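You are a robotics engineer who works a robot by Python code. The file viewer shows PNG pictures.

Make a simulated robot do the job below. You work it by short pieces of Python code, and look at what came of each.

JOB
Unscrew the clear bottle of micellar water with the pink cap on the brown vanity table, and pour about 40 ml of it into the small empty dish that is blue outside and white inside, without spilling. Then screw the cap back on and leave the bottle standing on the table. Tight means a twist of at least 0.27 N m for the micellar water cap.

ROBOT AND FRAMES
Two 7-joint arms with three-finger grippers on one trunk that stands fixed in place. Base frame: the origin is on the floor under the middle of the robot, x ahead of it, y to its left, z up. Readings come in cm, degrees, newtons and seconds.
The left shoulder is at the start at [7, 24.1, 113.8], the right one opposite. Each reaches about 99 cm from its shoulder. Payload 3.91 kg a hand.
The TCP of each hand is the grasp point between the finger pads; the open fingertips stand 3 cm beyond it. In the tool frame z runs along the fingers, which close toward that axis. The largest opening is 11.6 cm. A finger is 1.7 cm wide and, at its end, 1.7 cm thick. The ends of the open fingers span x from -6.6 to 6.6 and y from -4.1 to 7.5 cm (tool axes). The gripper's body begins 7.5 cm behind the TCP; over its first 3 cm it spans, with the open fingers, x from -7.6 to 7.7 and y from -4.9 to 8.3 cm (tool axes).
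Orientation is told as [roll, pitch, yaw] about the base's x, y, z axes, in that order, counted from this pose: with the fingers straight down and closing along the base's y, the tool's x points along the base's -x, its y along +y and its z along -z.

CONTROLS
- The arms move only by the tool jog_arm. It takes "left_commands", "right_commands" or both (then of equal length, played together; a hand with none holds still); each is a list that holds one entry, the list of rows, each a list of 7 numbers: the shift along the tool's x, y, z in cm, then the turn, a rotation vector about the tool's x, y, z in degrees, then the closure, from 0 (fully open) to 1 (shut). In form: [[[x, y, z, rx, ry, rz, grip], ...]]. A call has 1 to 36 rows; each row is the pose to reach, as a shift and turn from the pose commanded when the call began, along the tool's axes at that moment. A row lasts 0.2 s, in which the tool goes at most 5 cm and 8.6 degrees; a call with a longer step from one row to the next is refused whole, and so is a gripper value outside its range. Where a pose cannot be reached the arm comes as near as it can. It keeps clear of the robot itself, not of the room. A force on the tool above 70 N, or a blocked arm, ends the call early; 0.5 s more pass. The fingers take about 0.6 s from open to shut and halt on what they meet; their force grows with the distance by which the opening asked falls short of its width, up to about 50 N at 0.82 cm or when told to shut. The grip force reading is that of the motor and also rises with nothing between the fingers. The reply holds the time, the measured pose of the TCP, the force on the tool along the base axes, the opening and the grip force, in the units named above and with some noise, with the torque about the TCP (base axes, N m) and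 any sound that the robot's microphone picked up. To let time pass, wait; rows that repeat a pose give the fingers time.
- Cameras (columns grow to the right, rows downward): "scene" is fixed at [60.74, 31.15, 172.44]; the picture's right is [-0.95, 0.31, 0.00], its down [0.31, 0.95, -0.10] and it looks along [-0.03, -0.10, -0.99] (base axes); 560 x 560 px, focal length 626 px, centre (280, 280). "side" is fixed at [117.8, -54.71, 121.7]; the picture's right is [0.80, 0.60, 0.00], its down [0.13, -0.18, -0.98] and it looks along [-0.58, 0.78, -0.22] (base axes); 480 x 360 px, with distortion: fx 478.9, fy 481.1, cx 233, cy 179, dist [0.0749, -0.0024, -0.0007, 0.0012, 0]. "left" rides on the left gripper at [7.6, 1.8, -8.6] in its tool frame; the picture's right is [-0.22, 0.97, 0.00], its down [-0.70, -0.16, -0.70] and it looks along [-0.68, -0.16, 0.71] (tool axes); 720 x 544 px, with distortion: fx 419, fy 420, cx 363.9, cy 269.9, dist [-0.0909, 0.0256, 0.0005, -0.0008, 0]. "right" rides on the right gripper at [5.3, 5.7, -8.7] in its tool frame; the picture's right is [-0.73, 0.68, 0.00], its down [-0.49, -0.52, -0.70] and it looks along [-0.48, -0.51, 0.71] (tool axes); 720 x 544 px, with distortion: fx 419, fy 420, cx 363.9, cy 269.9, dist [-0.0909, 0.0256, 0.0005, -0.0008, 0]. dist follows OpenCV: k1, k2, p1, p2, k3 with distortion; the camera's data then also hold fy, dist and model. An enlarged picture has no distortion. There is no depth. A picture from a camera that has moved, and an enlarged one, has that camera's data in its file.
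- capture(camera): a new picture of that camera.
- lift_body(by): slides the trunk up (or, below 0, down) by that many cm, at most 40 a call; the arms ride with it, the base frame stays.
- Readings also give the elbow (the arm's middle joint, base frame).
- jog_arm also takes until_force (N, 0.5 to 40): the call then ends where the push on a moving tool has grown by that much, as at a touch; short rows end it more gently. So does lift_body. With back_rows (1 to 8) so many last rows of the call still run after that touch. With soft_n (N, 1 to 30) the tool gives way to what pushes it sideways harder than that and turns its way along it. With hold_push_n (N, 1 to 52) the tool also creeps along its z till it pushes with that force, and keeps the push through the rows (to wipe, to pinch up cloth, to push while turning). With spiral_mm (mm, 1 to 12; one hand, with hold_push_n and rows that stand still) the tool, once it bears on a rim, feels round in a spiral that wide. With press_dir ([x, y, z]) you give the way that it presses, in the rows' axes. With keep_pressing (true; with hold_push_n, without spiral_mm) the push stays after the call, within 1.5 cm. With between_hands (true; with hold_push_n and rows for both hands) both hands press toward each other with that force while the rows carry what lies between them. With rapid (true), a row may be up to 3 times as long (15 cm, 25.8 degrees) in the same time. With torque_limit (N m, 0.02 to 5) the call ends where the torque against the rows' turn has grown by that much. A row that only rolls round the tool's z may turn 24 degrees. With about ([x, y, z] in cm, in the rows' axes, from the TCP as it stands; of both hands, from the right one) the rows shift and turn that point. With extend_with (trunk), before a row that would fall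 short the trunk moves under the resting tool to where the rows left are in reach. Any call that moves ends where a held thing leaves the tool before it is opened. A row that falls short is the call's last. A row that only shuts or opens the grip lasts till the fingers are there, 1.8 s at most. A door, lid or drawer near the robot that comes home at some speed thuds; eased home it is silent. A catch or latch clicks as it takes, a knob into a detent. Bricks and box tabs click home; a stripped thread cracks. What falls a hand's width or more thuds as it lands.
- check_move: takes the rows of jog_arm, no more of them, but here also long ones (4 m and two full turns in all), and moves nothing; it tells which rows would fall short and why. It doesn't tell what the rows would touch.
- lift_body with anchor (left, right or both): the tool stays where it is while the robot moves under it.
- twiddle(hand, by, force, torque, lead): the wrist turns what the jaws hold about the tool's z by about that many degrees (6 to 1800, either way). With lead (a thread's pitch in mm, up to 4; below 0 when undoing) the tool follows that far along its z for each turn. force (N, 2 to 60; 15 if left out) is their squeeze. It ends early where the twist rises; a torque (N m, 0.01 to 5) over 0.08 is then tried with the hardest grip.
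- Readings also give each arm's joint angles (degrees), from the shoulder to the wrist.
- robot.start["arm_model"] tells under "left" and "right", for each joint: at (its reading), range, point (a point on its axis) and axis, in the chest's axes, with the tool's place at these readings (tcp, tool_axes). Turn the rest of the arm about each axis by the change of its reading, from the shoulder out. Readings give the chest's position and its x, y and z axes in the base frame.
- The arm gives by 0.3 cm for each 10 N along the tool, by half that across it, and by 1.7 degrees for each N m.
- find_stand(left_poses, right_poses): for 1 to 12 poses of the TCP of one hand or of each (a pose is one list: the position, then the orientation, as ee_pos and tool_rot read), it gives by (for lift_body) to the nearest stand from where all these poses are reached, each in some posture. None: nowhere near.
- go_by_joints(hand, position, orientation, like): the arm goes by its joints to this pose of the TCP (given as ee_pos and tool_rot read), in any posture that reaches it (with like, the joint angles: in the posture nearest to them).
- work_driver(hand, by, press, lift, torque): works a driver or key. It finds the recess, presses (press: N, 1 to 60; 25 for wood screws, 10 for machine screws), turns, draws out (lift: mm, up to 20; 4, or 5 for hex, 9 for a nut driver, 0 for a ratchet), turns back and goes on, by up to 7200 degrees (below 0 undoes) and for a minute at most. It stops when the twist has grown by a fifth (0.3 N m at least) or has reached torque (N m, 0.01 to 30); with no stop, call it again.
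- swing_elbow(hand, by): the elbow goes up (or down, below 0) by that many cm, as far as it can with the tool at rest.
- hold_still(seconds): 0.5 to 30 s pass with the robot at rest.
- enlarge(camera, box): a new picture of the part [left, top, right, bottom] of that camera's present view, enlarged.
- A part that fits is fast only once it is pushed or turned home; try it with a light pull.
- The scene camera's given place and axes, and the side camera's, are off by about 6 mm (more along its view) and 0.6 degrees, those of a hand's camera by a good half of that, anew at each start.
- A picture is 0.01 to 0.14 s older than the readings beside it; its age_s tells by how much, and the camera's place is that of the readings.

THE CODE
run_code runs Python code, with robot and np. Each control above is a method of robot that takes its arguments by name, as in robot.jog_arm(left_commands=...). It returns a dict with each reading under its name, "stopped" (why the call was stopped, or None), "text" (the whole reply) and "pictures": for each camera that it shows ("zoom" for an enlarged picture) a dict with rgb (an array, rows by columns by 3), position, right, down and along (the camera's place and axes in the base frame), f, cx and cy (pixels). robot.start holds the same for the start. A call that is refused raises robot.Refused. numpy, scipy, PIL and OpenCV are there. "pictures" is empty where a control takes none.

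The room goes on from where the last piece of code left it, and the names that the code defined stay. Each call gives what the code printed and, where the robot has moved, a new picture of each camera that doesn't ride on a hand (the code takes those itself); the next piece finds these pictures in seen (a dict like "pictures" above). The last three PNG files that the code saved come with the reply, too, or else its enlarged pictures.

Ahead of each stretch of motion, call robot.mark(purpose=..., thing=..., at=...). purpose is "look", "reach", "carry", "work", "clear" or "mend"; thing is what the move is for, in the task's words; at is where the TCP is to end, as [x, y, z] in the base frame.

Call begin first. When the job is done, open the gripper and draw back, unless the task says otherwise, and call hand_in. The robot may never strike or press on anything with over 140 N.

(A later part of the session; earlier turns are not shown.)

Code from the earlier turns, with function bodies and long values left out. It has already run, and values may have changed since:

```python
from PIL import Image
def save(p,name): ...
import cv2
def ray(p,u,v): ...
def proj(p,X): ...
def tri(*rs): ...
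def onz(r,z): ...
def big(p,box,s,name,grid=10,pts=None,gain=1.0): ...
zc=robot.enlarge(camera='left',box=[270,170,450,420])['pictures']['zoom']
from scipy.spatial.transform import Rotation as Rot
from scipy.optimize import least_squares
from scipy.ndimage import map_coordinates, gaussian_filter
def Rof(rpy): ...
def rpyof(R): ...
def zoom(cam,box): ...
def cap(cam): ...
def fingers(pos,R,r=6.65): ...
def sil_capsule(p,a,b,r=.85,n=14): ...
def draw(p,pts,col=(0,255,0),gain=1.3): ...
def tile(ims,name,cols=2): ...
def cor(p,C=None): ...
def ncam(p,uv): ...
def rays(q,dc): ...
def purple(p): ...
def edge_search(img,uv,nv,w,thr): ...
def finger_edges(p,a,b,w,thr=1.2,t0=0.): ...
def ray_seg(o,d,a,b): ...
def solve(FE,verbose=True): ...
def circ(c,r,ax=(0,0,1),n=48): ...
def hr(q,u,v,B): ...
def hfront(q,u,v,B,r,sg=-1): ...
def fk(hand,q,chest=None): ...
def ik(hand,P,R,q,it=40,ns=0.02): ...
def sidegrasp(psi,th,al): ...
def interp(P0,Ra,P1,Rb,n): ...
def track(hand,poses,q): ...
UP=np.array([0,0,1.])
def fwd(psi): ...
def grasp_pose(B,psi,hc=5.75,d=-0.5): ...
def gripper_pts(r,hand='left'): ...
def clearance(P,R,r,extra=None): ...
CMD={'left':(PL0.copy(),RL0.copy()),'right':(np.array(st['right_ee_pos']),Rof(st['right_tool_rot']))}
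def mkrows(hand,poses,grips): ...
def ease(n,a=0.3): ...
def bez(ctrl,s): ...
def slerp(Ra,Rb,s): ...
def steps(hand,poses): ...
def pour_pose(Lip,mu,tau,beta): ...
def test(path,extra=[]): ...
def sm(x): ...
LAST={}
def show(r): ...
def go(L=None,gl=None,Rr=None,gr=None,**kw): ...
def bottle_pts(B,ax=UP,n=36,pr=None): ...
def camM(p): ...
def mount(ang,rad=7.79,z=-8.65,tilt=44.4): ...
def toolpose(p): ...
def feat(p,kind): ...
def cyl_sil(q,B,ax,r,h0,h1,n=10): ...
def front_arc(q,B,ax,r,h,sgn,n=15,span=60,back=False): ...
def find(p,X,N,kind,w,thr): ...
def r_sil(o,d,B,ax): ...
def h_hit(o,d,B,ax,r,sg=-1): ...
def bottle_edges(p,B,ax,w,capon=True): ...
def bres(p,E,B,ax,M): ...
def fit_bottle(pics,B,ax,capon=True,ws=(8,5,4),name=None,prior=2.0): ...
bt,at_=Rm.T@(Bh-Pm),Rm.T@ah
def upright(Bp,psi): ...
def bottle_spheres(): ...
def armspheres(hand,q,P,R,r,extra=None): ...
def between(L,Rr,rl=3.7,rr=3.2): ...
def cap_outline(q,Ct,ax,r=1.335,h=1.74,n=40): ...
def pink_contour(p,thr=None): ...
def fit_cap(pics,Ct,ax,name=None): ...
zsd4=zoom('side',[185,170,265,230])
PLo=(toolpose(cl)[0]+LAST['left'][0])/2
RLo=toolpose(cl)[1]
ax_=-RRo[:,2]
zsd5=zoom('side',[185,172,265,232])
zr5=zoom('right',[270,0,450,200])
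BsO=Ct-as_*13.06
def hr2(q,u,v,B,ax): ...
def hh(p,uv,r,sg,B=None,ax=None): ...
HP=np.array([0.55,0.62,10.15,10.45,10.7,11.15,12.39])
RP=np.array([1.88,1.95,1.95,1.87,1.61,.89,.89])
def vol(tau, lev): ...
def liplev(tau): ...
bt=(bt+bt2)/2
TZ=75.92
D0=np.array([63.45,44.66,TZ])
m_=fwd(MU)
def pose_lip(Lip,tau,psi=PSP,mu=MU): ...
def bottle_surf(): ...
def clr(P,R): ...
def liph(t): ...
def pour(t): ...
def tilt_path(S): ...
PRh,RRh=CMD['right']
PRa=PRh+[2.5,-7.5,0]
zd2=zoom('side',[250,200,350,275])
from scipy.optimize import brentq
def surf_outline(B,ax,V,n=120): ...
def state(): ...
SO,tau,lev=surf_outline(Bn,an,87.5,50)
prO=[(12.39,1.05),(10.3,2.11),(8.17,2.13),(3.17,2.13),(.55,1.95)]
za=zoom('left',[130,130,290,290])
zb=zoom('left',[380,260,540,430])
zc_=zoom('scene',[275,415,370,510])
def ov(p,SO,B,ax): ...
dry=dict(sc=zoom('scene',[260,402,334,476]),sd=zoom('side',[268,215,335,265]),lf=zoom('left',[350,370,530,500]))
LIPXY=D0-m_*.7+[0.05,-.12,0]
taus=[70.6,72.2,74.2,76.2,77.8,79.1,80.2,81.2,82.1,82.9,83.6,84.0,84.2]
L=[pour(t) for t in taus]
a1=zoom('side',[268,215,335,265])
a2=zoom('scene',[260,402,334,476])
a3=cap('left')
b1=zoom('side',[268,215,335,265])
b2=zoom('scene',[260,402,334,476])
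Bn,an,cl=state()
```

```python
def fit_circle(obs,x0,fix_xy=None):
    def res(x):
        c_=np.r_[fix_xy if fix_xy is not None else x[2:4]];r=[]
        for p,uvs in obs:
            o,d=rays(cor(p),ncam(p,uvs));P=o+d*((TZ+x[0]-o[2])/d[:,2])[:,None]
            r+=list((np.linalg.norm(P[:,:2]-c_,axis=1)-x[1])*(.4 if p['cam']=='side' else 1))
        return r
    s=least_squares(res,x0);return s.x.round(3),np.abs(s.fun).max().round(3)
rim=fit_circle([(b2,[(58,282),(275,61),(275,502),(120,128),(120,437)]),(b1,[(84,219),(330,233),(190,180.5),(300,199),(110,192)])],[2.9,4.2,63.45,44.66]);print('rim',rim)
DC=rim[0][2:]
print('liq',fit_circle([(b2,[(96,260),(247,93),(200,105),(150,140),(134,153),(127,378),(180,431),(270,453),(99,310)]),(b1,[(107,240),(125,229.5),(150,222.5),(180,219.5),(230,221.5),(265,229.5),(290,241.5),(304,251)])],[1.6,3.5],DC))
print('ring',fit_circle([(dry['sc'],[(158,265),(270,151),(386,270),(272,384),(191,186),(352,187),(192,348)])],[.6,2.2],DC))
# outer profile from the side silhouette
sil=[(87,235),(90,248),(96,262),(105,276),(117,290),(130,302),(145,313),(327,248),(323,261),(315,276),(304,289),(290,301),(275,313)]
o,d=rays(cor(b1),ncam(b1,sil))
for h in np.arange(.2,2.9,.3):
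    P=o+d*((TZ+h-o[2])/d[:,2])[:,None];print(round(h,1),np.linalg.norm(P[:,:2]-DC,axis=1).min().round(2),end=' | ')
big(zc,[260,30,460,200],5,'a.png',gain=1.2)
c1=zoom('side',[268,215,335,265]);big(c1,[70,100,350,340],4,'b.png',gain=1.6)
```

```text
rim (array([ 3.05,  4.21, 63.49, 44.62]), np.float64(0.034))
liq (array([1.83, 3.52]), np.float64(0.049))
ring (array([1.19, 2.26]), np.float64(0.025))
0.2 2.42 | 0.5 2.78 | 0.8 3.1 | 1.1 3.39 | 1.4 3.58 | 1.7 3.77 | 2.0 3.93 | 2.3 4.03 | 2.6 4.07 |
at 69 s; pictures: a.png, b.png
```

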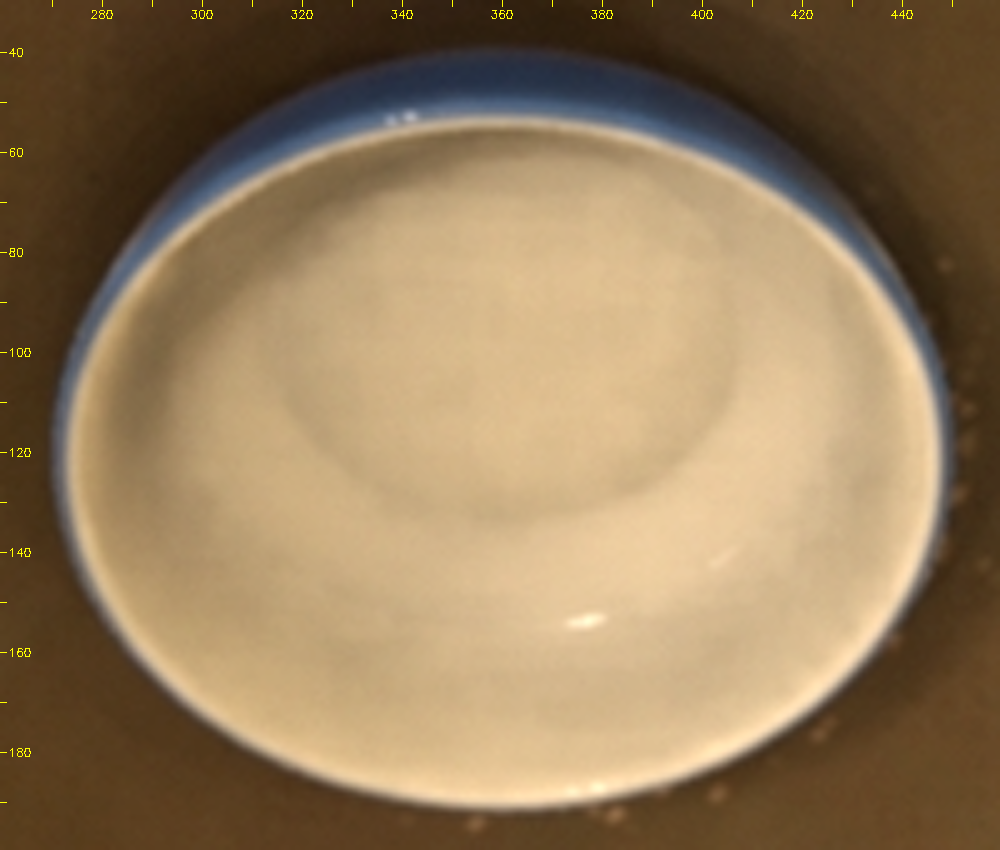

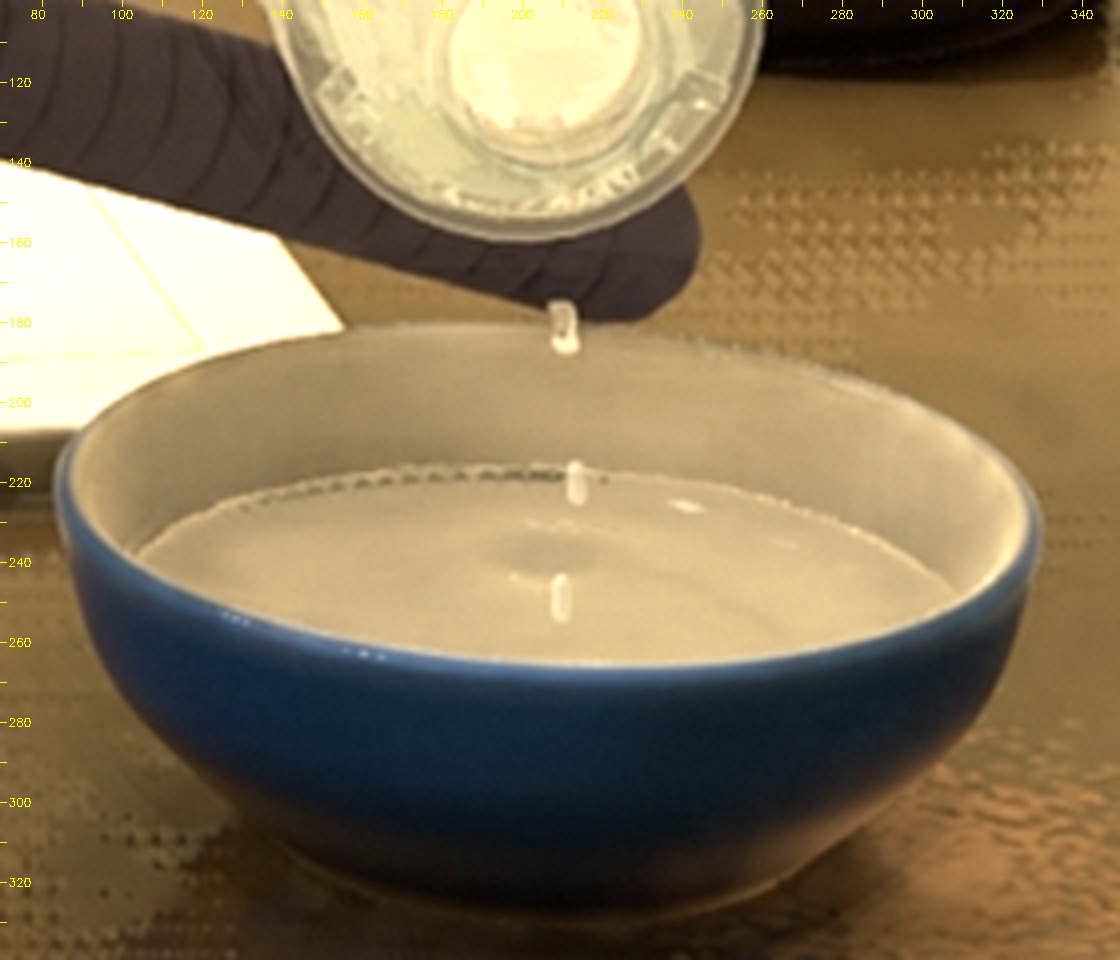

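```python
d1=zoom('side',[268,215,335,265]);d2=zoom('scene',[260,402,334,476])
rimL=fit_circle([(zc,[(270.5,118),(449.5,122),(362,192),(300,172),(420,173)])],[3.05,4.2,63.45,44.66]);print('rim in left cam',rimL)
def on_h(p,uvs,h): o,d=rays(cor(p),ncam(p,uvs));return o+d*((TZ+h-o[2])/d[:,2])[:,None]
Pr=on_h(zc,[(270.5,118),(449.5,122),(362,192),(300,172),(420,173)],3.05)
s=least_squares(lambda x:np.linalg.norm(Pr[:,:2]-x,axis=1)-4.21,[63.4,44.6]);print(s.x,s.fun)
print('ring left',fit_circle([(zc,[(312,95),(408,97),(360,134),(330,124),(392,124),(318,112),(404,112)])],[.6,2.2],s.x))
def liq_edge(p,y0):
    g=gaussian_filter(np.asarray(p['rgb']).astype(float).sum(2),(0.8,3));out=[]
    for x,dy in((150,3),(165,1),(180,0),(230,2),(245,4.5),(260,8.5)):
        ys=np.arange(y0+dy-9,y0+dy+9,.25);v=map_coordinates(g,[ys,np.full_like(ys,x)],order=3);out.append((x,ys[np.argmax(np.gradient(v))]))
    return out
def rin(h): return np.interp(h,[.7,.85,1.1,1.4,1.83,2.0,2.3,2.6,3.0],[2.26,2.5,2.85,3.18,3.52,3.63,3.77,3.85,3.9])
def level(p,y0):
    E=liq_edge(p,y0);return np.median([brentq(lambda h:np.linalg.norm(on_h(p,[e],h)[0,:2]-DC)-rin(h),.7,2.9) for e in E]),[e[1] for e in E]
def vd(h): z=np.linspace(.7,h,200);return np.pi*(rin(z)**2).mean()*(h-.7)
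for n,p,y0 in(('a1',a1,235),('b1',b1,219),('c1',c1,216),('d1',d1,215)):
    h,E=level(p,y0);print(n,round(h,3),round(vd(h),1),E)
big(d1,[70,100,350,340],4,'b.png',gain=1.6)
```

```text
rim in left cam (array([36.32,  0.  , 37.35, 51.18]), np.float64(0.0))
[63.34 44.64] [-0.02 -0.02  0.05 -0.04 -0.04]
ring left (array([0.8 , 2.33]), np.float64(0.029))
a1 1.345 15.2 [np.float64(240.25), np.float64(236.75), np.float64(236.25), np.float64(239.25), np.float64(243.0), np.float64(246.25)]
b1 1.84 32.4 [np.float64(223.25), np.float64(222.5), np.float64(219.5), np.float64(212.0), np.float64(223.5), np.float64(227.0)]
c1 1.946 36.6 [np.float64(218.75), np.float64(217.0), np.float64(215.75), np.float64(217.75), np.float64(219.75), np.float64(223.0)]
d1 1.97 37.6 [np.float64(218.25), np.float64(216.0), np.float64(214.5), np.float64(217.25), np.float64(219.25), np.float64(222.25)]
at 73 s; pictures: b.png
```

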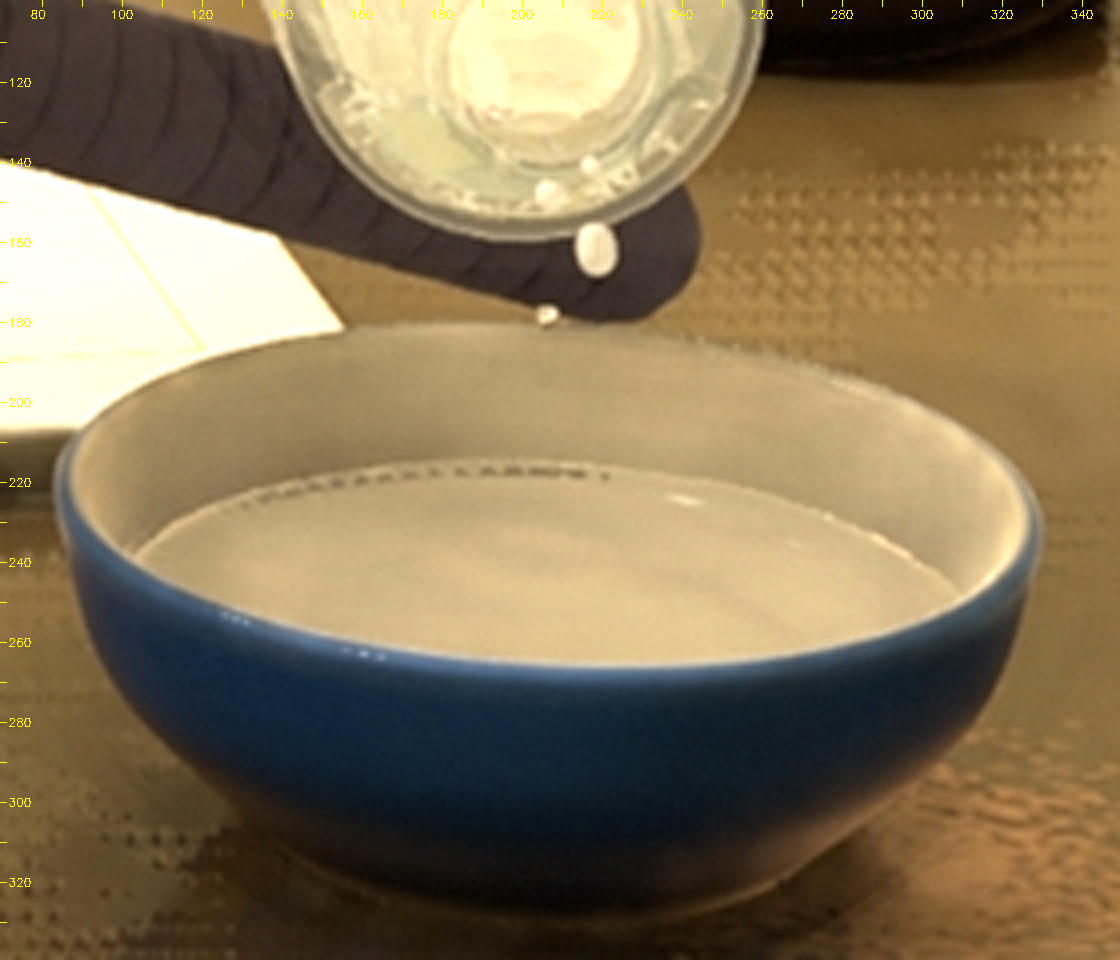

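```python
def resample(dense,n,a=.3,w=0.45):
    d=[0]+[np.hypot(np.linalg.norm(x[0]-y[0]),w*np.degrees(Rot.from_matrix(x[1]@y[1].T).magnitude())) for x,y in zip(dense,dense[1:])]
    d=np.cumsum(d);out=[]
    for s in ease(n,a)*d[-1]:
        k=min(np.searchsorted(d,s)-1,len(d)-2);k=max(k,0);t=(s-d[k])/max(d[k+1]-d[k],1e-9)
        out.append((dense[k][0]+(dense[k+1][0]-dense[k][0])*t,slerp(dense[k][1],dense[k+1][1],t)))
    return out
Lip1=LIPXY+UP*liph(70)
dense=[pour(t) for t in np.linspace(85.4,70,16)]+tilt_path(np.linspace(1,0,60)[1:-1])+[(PLo,RLo)]
Lb=resample(dense,26,.16);Sb=ease(26,.16)
Rb_=[(PRa+(PRh-PRa)*sm((s-.45)/.5),RRh) for s in Sb]
sv=CMD['left'];CMD['left']=pour(85.4);stp=steps('left',Lb);CMD['left']=sv
cm=np.min([clr(*x) for x in Lb],0);bw=between(Lb,Rb_,rr=2.1)[0]
print(stp,cm,bw)
assert stp[1]<8.5 and stp[0]<5 and cm.min()>.8 and bw.min()>2
robot.mark(purpose='work',thing='micellar water',at=pour(85.4)[0].round(1).tolist())
r=go([pour(84.8),pour(85.4)],.585)
for i in range(14):
    z_=robot.enlarge(camera='side',box=[268,215,335,265]);e1=z_['pictures']['zoom'];e1['cam']='side'
    h,E=level(e1,213);print(i,round(h,3),z_.get('taken'))
    if h>=2.05: break
robot.mark(purpose='carry',thing='bottle of micellar water',at=PLo.round(1).tolist())
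r=go(Lb,.585,Rb_,1.0)
f1=zoom('side',[268,215,335,265]);f2=zoom('scene',[240,385,355,500]);h,E=level(f1,212);print('level',h,vd(h),E)
zr6=zoom('right',[270,0,450,200]);zsd7=zoom('side',[185,172,265,232]);cr=cap('right');cl=cap('left')
tile([draw(f1,[]),draw(f2,[]),draw(zr6,[]),draw(zsd7,[])],'a.png')
for p in(cl,cr): print(toolpose(p)[0],rpyof(toolpose(p)[1]),CMD[p['cam']][0])
```

```text
(np.float64(2.3055841841298035), np.float64(5.150213005577422)) [1.7 1.3 4.4 1.7] [ 6.3  6.7  7.5  8.5  9.3 10.4 11.5 12.4 13.4 14.3 15.1 15.6 15.9 15.9 15.7 15.1 13.5 11.7  9.9  8.2  6.6  4.8  3.5  3.1  3.3  3.4]
stopped: None t 73.9
left [59.6  51.3  82.86] [50.7, 56.9, -69.0] err [-0.06  0.04  0.17] [-0.05  0.12 -0.27] F [0.8, 0.2, -0.8] T [0.0, 0.01, 0.0] w 5.58 gf 44.9 q [112.7, -15.9, -25.1, 113.4, 36.4, 52.3, -148.8] elb [41.14, 15.22, 124.79]
right [ 62.6   12.09 103.44] [0.6, 0.4, 7.1] err [ 0.08 -0.02 -0.12] [-0.01 -0.02 -0.03] F [-0.5, 0.0, 0.8] T [0.05, -0.01, 0.01] w 2.48 gf 49.5 q [114.1, 0.3, 73.2, 67.0, 87.3, 102.2, -157.1] elb [41.08, -21.02, 127.58]
["left joints allow a turn about the tool's z of: [20.0, -360.0]", 'chest position: [0.56, 0.2, 113.55]']
0 1.981 None
1 1.985 None
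2 1.985 None
3 1.985 None
4 1.981 None
5 1.985 None
6 1.985 None
7 1.985 None
8 1.985 None
9 1.985 None
10 1.985 None
11 1.985 None
12 1.981 None
13 1.981 None
stopped: None t 82.3
left [60.51 20.67 89.81] [67.1, -27.7, -83.8] err [0.04 0.02 0.14] [ 0.08  0.07 -0.04] F [0.5, -0.1, -0.2] T [-0.01, 0.01, 0.02] w 5.58 gf 44.9 q [130.7, 19.6, 10.8, 133.8, -28.0, 82.5, -106.6] elb [35.63, 36.14, 134.23]
right [ 59.9   19.69 103.44] [0.6, 0.4, 7.1] err [-0.12  0.08 -0.12] [-0.01 -0.02 -0.03] F [-0.4, -0.6, -0.1] T [0.0, -0.03, 0.01] w 2.48 gf 49.1 q [113.3, -9.5, 74.6, 59.6, 87.7, 103.4, -154.6] elb [40.29, -15.05, 127.43]
["left joints allow a turn about the tool's z of: [80.0, -360.0]", "right joints allow a turn about the tool's z of: [330.0, -10.0]", 'chest position: [0.51, 0.1, 113.9]']
level 1.9716327678807688 37.6994127112173 [np.float64(217.75), np.float64(215.75), np.float64(214.75), np.float64(216.75), np.float64(219.5), np.float64(223.0)]
[60.54 20.71 89.74] [ 67.02 -27.71 -83.72] [60.47 20.65 89.67]
[ 59.93  19.75 103.49] [0.66 0.38 7.13] [ 60.02  19.61 103.56]
at 82 s; pictures: scene, side, a.png
```

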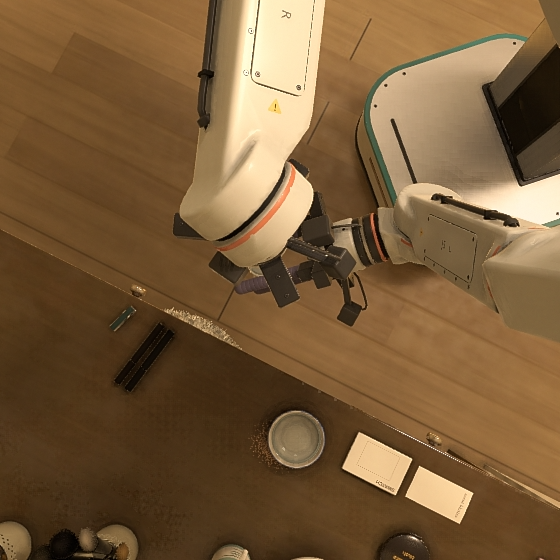

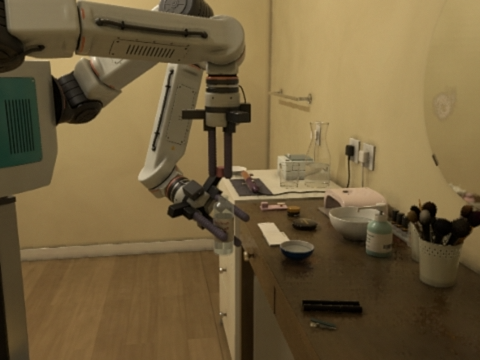

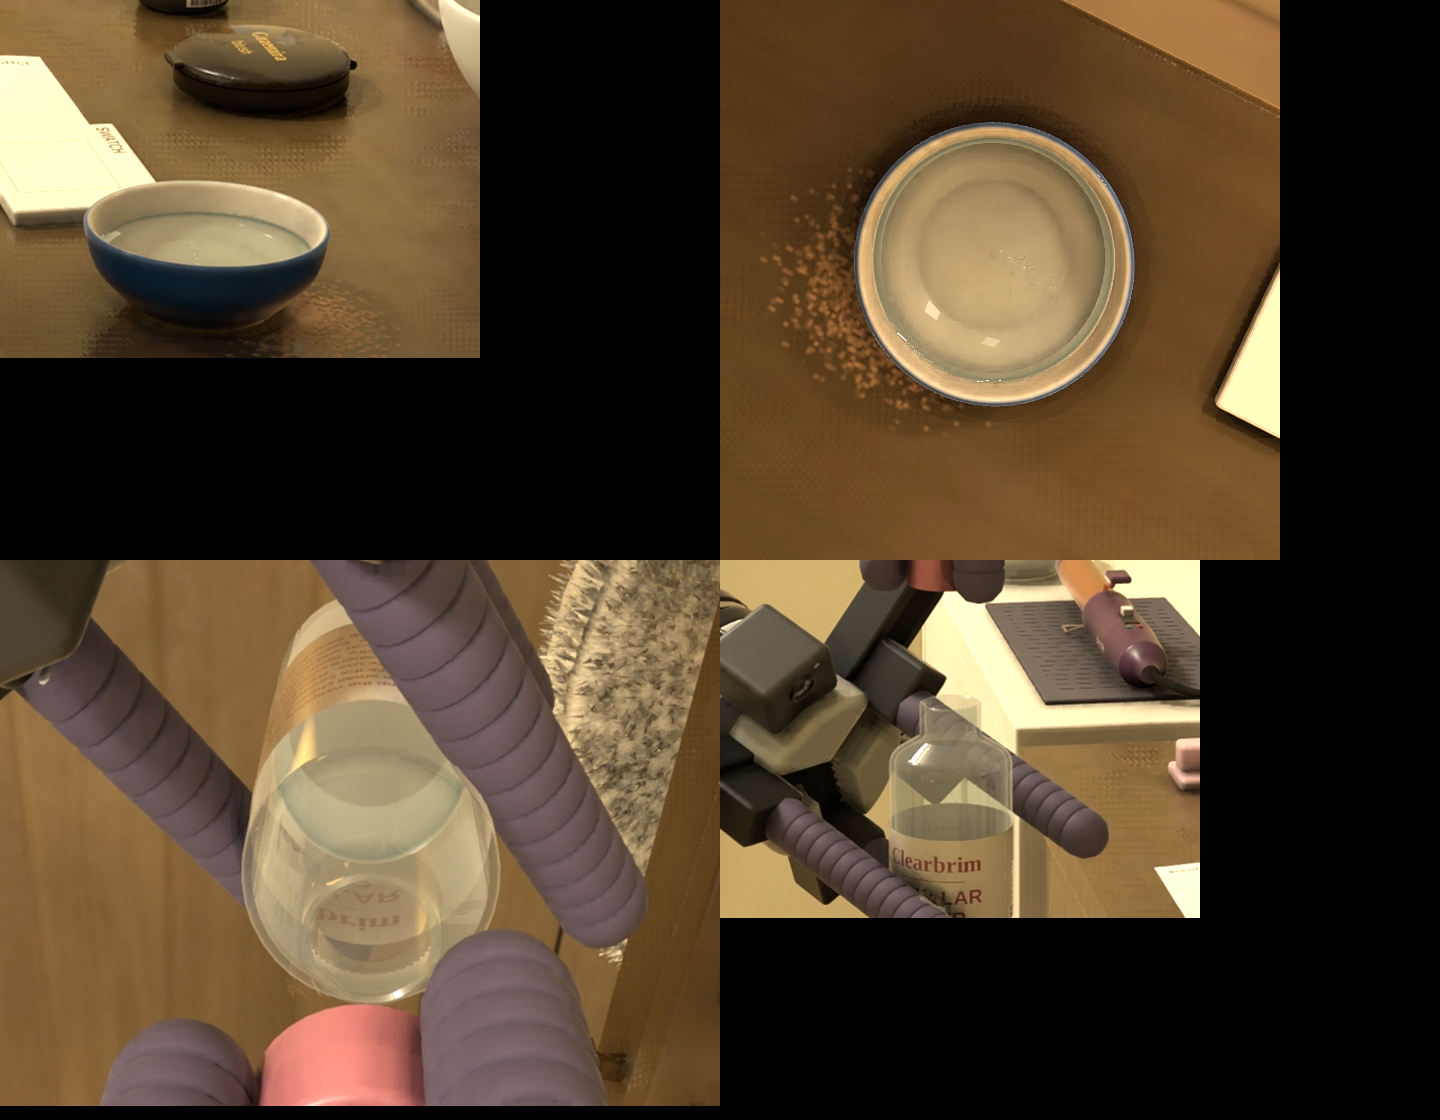

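```python
tile([cv2.resize(draw(p,[],gain=1.5)[100:460,220:520],None,fx=2.4,fy=2.4,interpolation=cv2.INTER_CUBIC) for p in(zr5,zr6)],'a.png')
for p in(zr5,zr6):
    g=np.asarray(p['rgb']).astype(float)[:,362:378].mean(1)
    t=gaussian_filter(g[:,1]-g[:,0],.7);lum=gaussian_filter(g.sum(1),.7)
    dg=np.gradient(lum);pk=[(y,round(dg[y],1)) for y in range(120,445) if abs(dg[y])>2.5 and abs(dg[y])>=np.abs(dg[y-2:y+3]).max()]
    print(pk)
big(f1,[70,160,350,300],4,'b.png',gain=1.4)
```

```text
[(133, np.float64(21.4)), (143, np.float64(-6.9)), (178, np.float64(-4.2)), (190, np.float64(3.6)), (193, np.float64(3.6)), (206, np.float64(-2.8)), (256, np.float64(10.9)), (265, np.float64(2.7)), (271, np.float64(-3.7)), (276, np.float64(-3.0)), (305, np.float64(8.3)), (312, np.float64(-11.1)), (316, np.float64(5.2)), (348, np.float64(-2.5)), (356, np.float64(-5.3)), (362, np.float64(19.0)), (366, np.float64(-26.8)), (378, np.float64(-14.5)), (394, np.float64(8.9)), (406, np.float64(15.4)), (425, np.float64(-6.9)), (428, np.float64(10.0)), (435, np.float64(-28.6)), (443, np.float64(9.4))]
[(125, np.float64(21.6)), (131, np.float64(6.7)), (139, np.float64(-28.5)), (185, np.float64(-4.8)), (197, np.float64(3.9)), (201, np.float64(3.4)), (205, np.float64(2.6)), (213, np.float64(-3.0)), (246, np.float64(13.6)), (280, np.float64(-4.7)), (284, np.float64(-4.8)), (295, np.float64(-4.1)), (300, np.float64(11.3)), (303, np.float64(-15.2)), (313, np.float64(8.0)), (320, np.float64(-10.6)), (324, np.float64(-8.4)), (327, np.float64(5.1)), (334, np.float64(-5.3)), (337, np.float64(4.6)), (343, np.float64(5.1)), (351, np.float64(3.2)), (357, np.float64(-9.4)), (366, np.float64(10.2)), (371, np.float64(4.0)), (384, np.float64(-26.5)), (401, np.float64(9.5)), (413, np.float64(15.8)), (433, np.float64(-8.2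)), (436, np.float64(12.5)), (442, np.float64(-22.2))]
at 82 s; pictures: a.png, b.png
```

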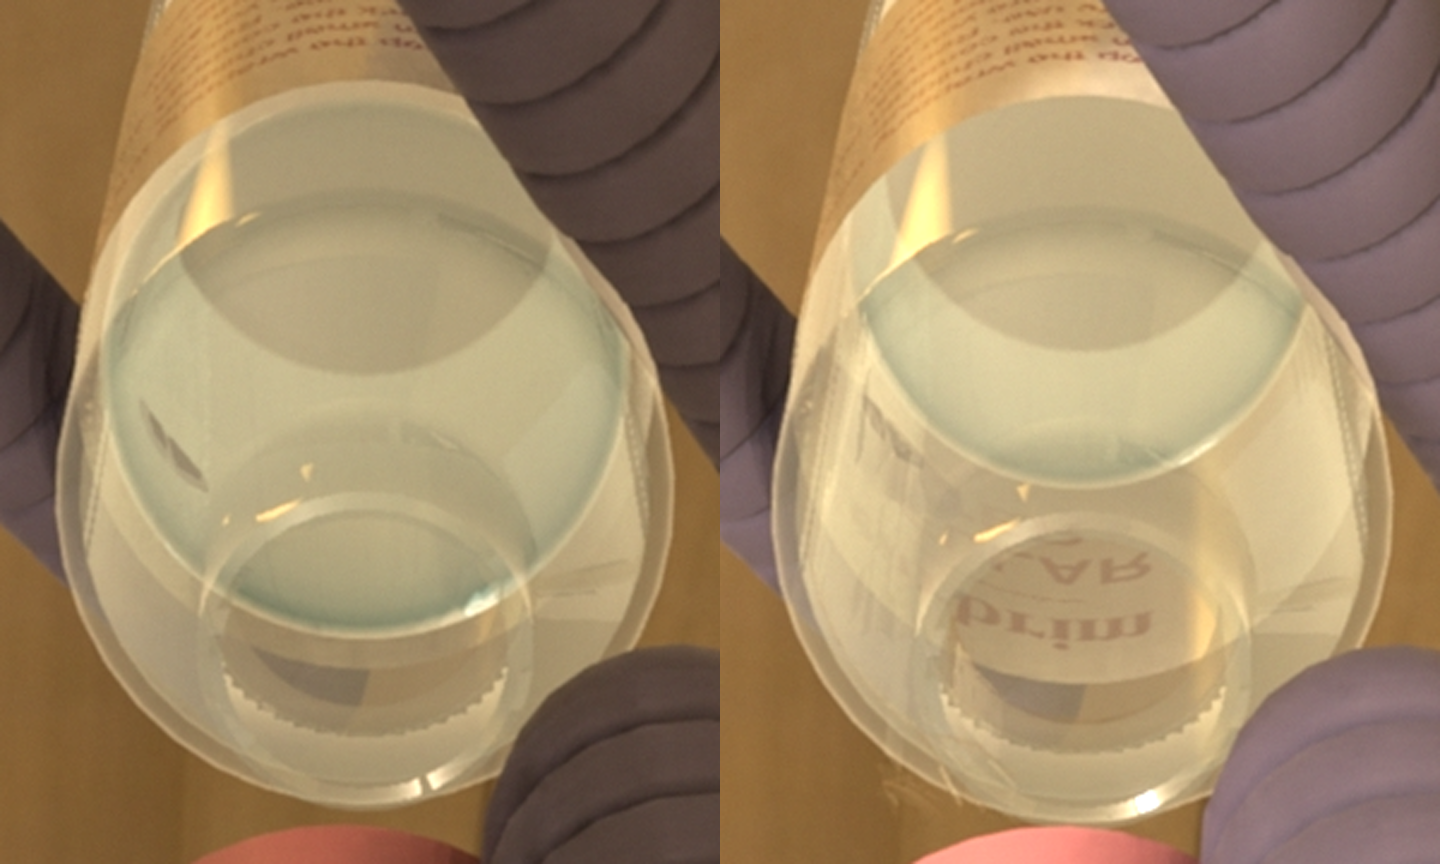

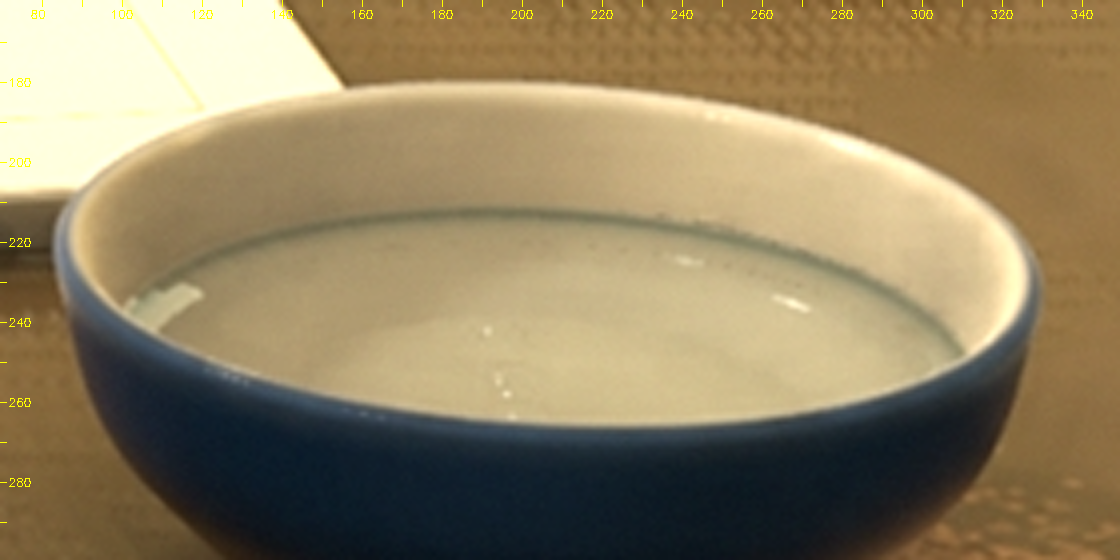

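```python
aT=np.array([np.radians(.5),np.radians(-.57),1]);aT/=np.linalg.norm(aT)
def circ_res(p,uvs,B,h,r):
    o,d=rays(cor(p),ncam(p,uvs));t=((B+aT*h-o)@aT)/(d@aT);return np.linalg.norm(o+d*t[:,None]-(B+aT*h),axis=1)-r
def px(l): return [(220+(x%720+.5)/2.4-.5,100+(y+.5)/2.4-.5) for x,y in l]
obs={'before':(zr5,[(370,133),(370,378)]+px([(225,118),(460,97)]),[(370,428.5)]+px([(198,640),(534,640)]),[(370,366)]+px([(180,570),(565,550)])),
     'after':(zr6,[(372,139),(372,384)]+px([(940,134),(1168,108)]),[(372,436)]+px([(915,655),(1252,655)]),[(372,303)]+px([(900,395),(1260,385)]))}
out={}
for k,(p,lab,neck,liq) in obs.items():
    s=least_squares(lambda x:np.r_[circ_res(p,lab,x,8.17,2.13),(x[2]-BsO[2])*.3],BsO);Bq=s.x
    o,d=rays(cor(p),ncam(p,liq));hq=h_hit(o,d,Bq,aT,1.95,1)
    Pq,Rq=toolpose(p if False else dict(p,right=p['right'])) if False else (None,None)
    out[k]=(Bq,hq,np.array(p['position']))
    print(k,Bq,s.fun,'liq h',hq,'neck',circ_res(p,neck,Bq,12.39,1.05),'rel cam',Bq-np.array(p['position']))
print('poured',(out['before'][1][0]-out['after'][1][0])*np.pi*1.95**2)
print('dish',[round(brentq(lambda h:np.linalg.norm(on_h(f1,[e],h)[0,:2]-DC)-rin(h),.7,2.9),3) for e in[(150,214.8),(180,212),(230,214.3),(260,219.5)]])
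# how the neck has shifted against the cap, from the side pictures
def shift(a,b,box):
    x0,y0,x1,y1=box;A=cv2.cvtColor(np.asarray(a['rgb']).astype(np.uint8),cv2.COLOR_RGB2GRAY);B_=cv2.cvtColor(np.asarray(b['rgb']).astype(np.uint8),cv2.COLOR_RGB2GRAY)
    A=cv2.resize(A,None,fx=4,fy=4,interpolation=cv2.INTER_CUBIC);B_=cv2.resize(B_,None,fx=4,fy=4,interpolation=cv2.INTER_CUBIC)
    m=cv2.matchTemplate(B_[max(0,4*y0-48):4*y1+48,4*x0-48:4*x1+48],A[4*y0:4*y1,4*x0:4*x1],cv2.TM_CCOEFF_NORMED);_,v,_,l=cv2.minMaxLoc(m)
    return (l[0]-48)/4,(l[1]-(4*y0-max(0,4*y0-48)))/4,round(v,2)
print('side label',shift(zsd5,zsd7,[172,288,265,320]),'side right fingers',shift(zsd5,zsd7,[140,12,215,34]),'right cam neck',shift(zr5,zr6,[300,385,440,432]))
```

```text
before [59.98 19.81 84.06] [0.01 0.01 0.   0.   0.01] liq h [8.06 8.17 8.16] neck [-0.19  0.03 -0.02] rel cam [  5.96  -4.61 -28.26]
after [59.98 19.99 84.07] [0.01 0.02 0.   0.   0.01] liq h [4.94 4.83 4.67] neck [-0.17  0.03 -0.02] rel cam [  5.95  -4.67 -28.17]
poured 37.312557547503424
dish [2.061, 2.053, 2.057, 2.079]
side label (0.75, -4.5, 0.98) side right fingers (0.75, -1.0, 0.93) right cam neck (-1.25, 7.75, 0.82)
at 82 s; pictures: none, as the robot has not moved
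```

```python
Pn,Rn=CMD['right'];Prel=Pn-ax_*4.4+[.045,-.06,0]
path=[(Pn+(Prel-Pn)*s,Rn) for s in ease(8,.35)*0.98]+[(Prel-ax_*d,Rn) for d in np.arange(.1,1.01,.13)]
robot.mark(purpose='carry',thing='pink cap',at=(Prel-ax_*.6).round(1).tolist())
r=go(Rr=path,gr=1.0,until_force=4)
cr=cap('right');zs8=zoom('side',[185,170,265,230]);tile([draw(cr,[]),draw(zs8,[],gain=1.5)],'a.png')
print(toolpose(cr)[0],rpyof(toolpose(cr)[1]),Prel)
```

```text
stopped: stopped in row 11 (right hand): the force on the tool changed by as much as was asked; the commanded pose now lies on the row's line, as far along as the tool got t 85.3
left [60.48 20.69 89.77] [67.2, -27.8, -83.7] err [0.01 0.04 0.1 ] [-0.01 -0.03  0.1 ] F [-0.4, -1.3, -1.8] T [0.07, -0.03, -0.01] w 5.58 gf 44.2 q [130.6, 19.6, 10.8, 133.8, -28.2, 82.6, -106.6] elb [35.63, 36.14, 134.23]
right [59.91 19.65 99.27] [0.6, 0.4, 7.1] err [-0.11  0.05  0.99] [-0.01 -0.02 -0.03] F [0.5, 0.2, 1.0] T [0.0, -0.01, 0.04] w 2.48 gf 49.7 q [109.7, -9.0, 73.8, 61.6, 86.4, 99.4, -151.5] elb [41.58, -15.23, 125.34]
["right joints allow a turn about the tool's z of: [320.0, -20.0]", 'chest position: [0.5, 0.11, 113.9]', "stopped in row 11 (right hand): the force on the tool changed by as much as was asked; the commanded pose now lies on the row's line, as far along as the tool got"]
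[59.99 19.68 99.33] [0.6  0.35 7.14] [60.03 19.59 99.16]
at 85 s; pictures: scene, side, a.png
```

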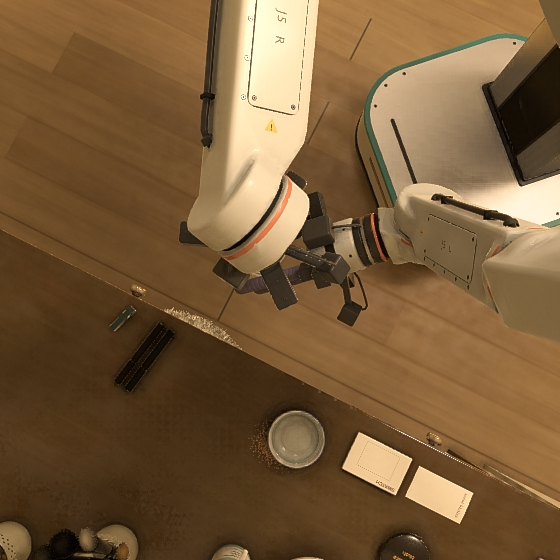

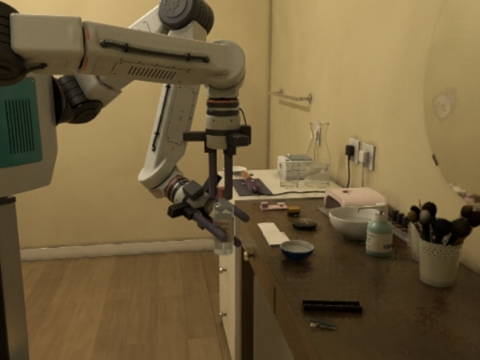

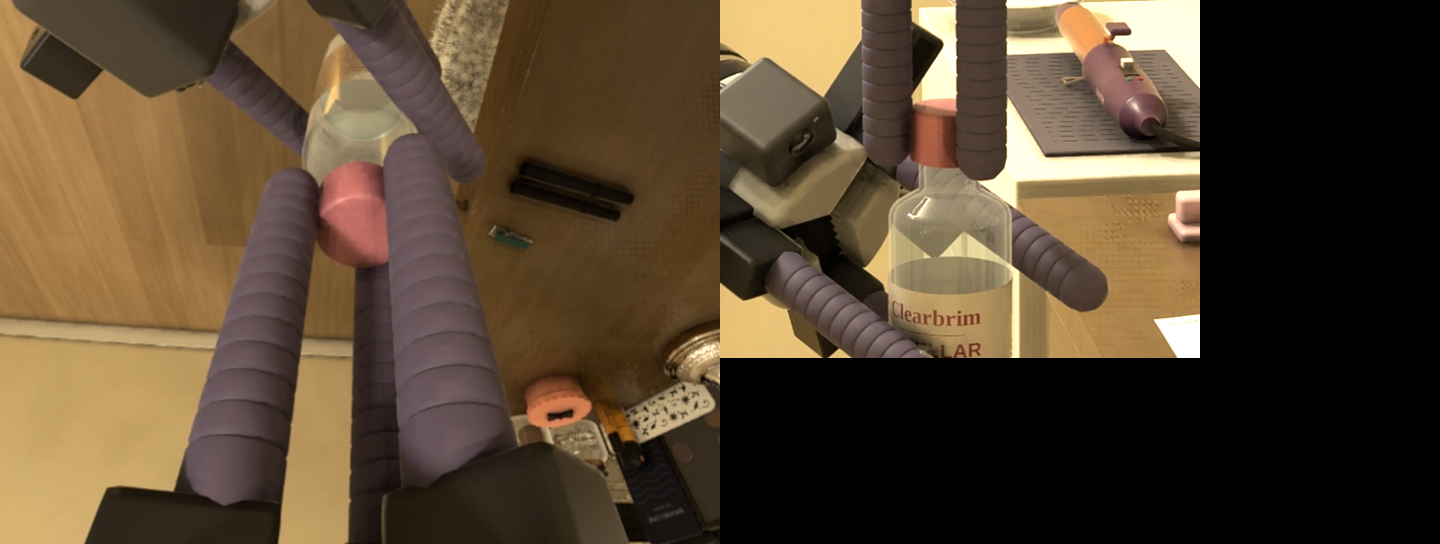

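```python
zr8=zoom('right',[270,40,450,290]);zs9=zoom('side',[200,180,250,218])
Pr_,Rr_=toolpose(cr)
Cc=fit_cap([zr8,zs8],Pr_+Rr_[:,2]*.97,-Rr_[:,2]);print('cap in tool',Rr_.T@(Cc-Pr_),'off base',Cc-(Pr_+Rr_[:,2]*.97))
Bq=out['after'][0]
im=draw(zr8,proj(cor(zr8),np.vstack([bottle_pts(Bq,aT,pr=[(8.17,2.13),(12.39,1.05),(10.3,2.11)],n=60),circ(Cc+Rr_[:,2]*1.73,1.335,aT,60),circ(Cc,1.335,aT,60)])),gain=1.3)
Image.fromarray(cv2.resize(im,None,fx=1.8,fy=1.8,interpolation=cv2.INTER_CUBIC)).save('a.png')
big(zs9,[100,60,380,340],3,'b.png',gain=1.7)
print('neck top',Bq+aT*12.39,'cap bottom',Cc+Rr_[:,2]*1.73)
print(shift(zsd4,zs8,[172,290,265,320]),shift(zsd4,zs8,[140,120,290,180]))
```

```text
cap top [60.07 19.65 98.29] 0.5030239412957899
cap in tool [-0.08 -0.05  1.04] off base [ 0.09 -0.04 -0.07]
neck top [60.09 19.86 96.46] cap bottom [60.06 19.66 96.56]
(0.0, -2.75, 0.64) (0.75, -5.25, 0.99)
at 85 s; pictures: a.png, b.png
```

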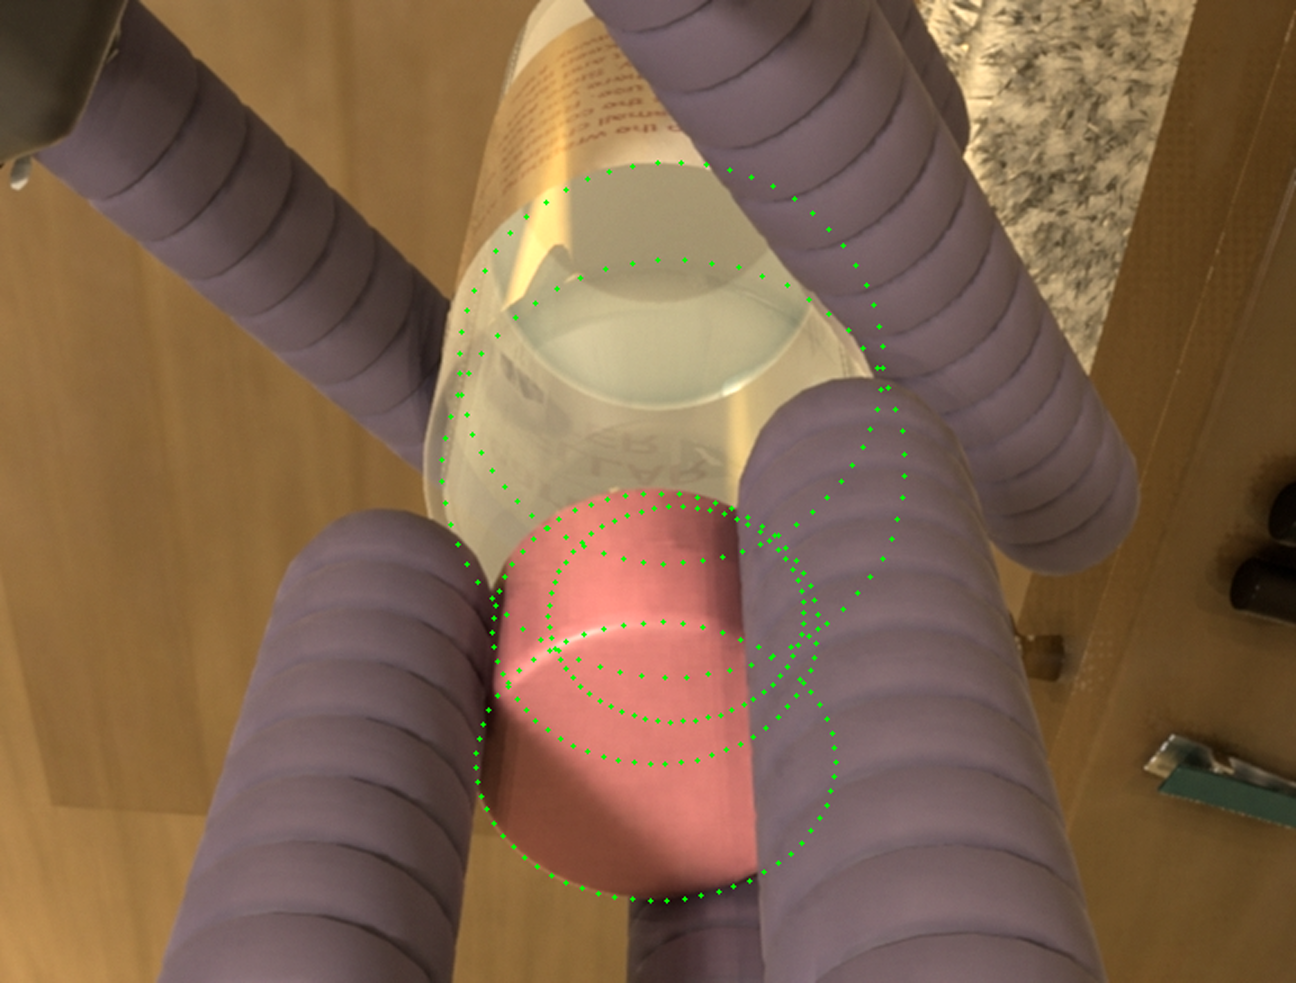

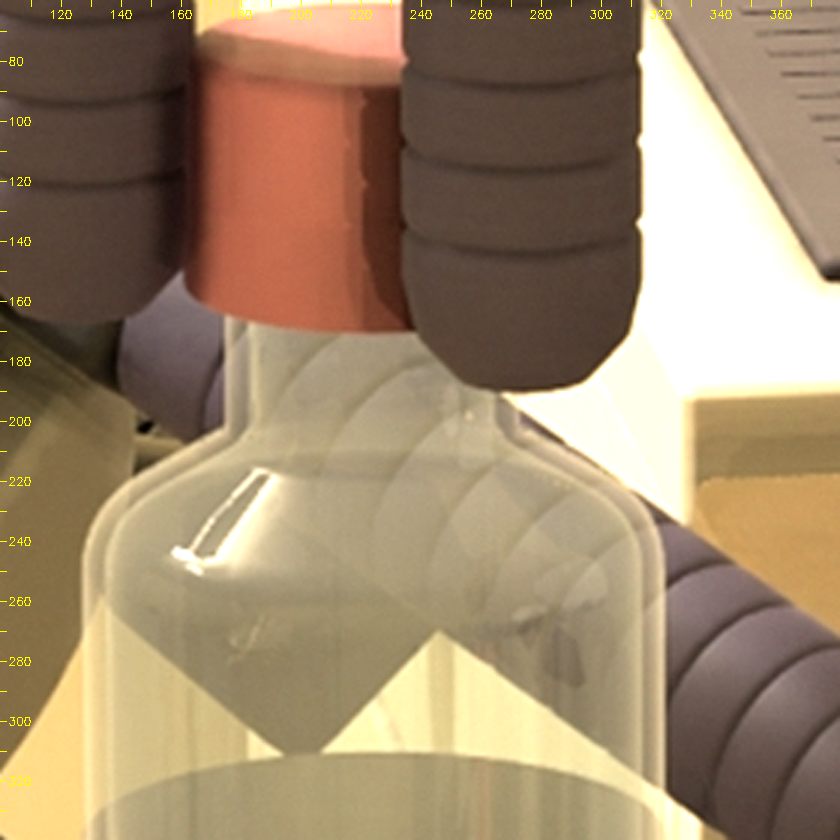

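```python
CMD['right']=((Pr_+LAST['right'][0])/2,Rn)
robot.mark(purpose='work',thing='pink cap',at=(CMD['right'][0]-ax_*.6).round(1).tolist())
r=go(Rr=[CMD['right']]*3,gr=1.0,hold_push_n=8,spiral_mm=2)
cr=cap('right');zs9=zoom('side',[200,180,250,218]);big(zs9,[100,60,380,340],3,'b.png',gain=1.7);save(cr,'a.png')
print(toolpose(cr)[0],rpyof(toolpose(cr)[1]))
```

```text
stopped: stopped in row 3 (right hand): it sank and bears again, or is held from two sides; the commanded pose is now the measured one t 88.2
left [60.54 20.65 89.66] [67.2, -27.5, -83.7] err [ 0.07  0.   -0.01] [0.29 0.   0.1 ] F [-0.9, 1.2, -1.5] T [-0.03, 0.02, -0.01] w 5.58 gf 44.3 q [130.3, 19.4, 10.7, 133.6, -28.3, 82.8, -106.7] elb [35.9, 35.76, 134.14]
right [59.9  19.85 98.43] [1.7, 0.2, 7.2] err [-0.05  0.19 -0.87] [ 1.11 -0.08  0.06] F [0.3, 0.3, 0.8] T [-0.03, -0.04, -0.02] w 2.48 gf 50.0 q [108.7, -8.3, 74.1, 62.9, 86.1, 97.5, -150.0] elb [41.3, -15.74, 124.91]
["right joints allow a turn about the tool's z of: [320.0, -20.0]", 'the right tool went since the first touch: [-0.07, 0.04, -0.78]', 'chest position: [0.51, 0.1, 113.9]', 'stopped in row 3 (right hand): it sank and bears again, or is held from two sides; the commanded pose is now the measured one']
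[59.92 19.71 98.34] [1.57 0.14 7.16]
at 88 s; pictures: scene, side, b.png, a.png
```

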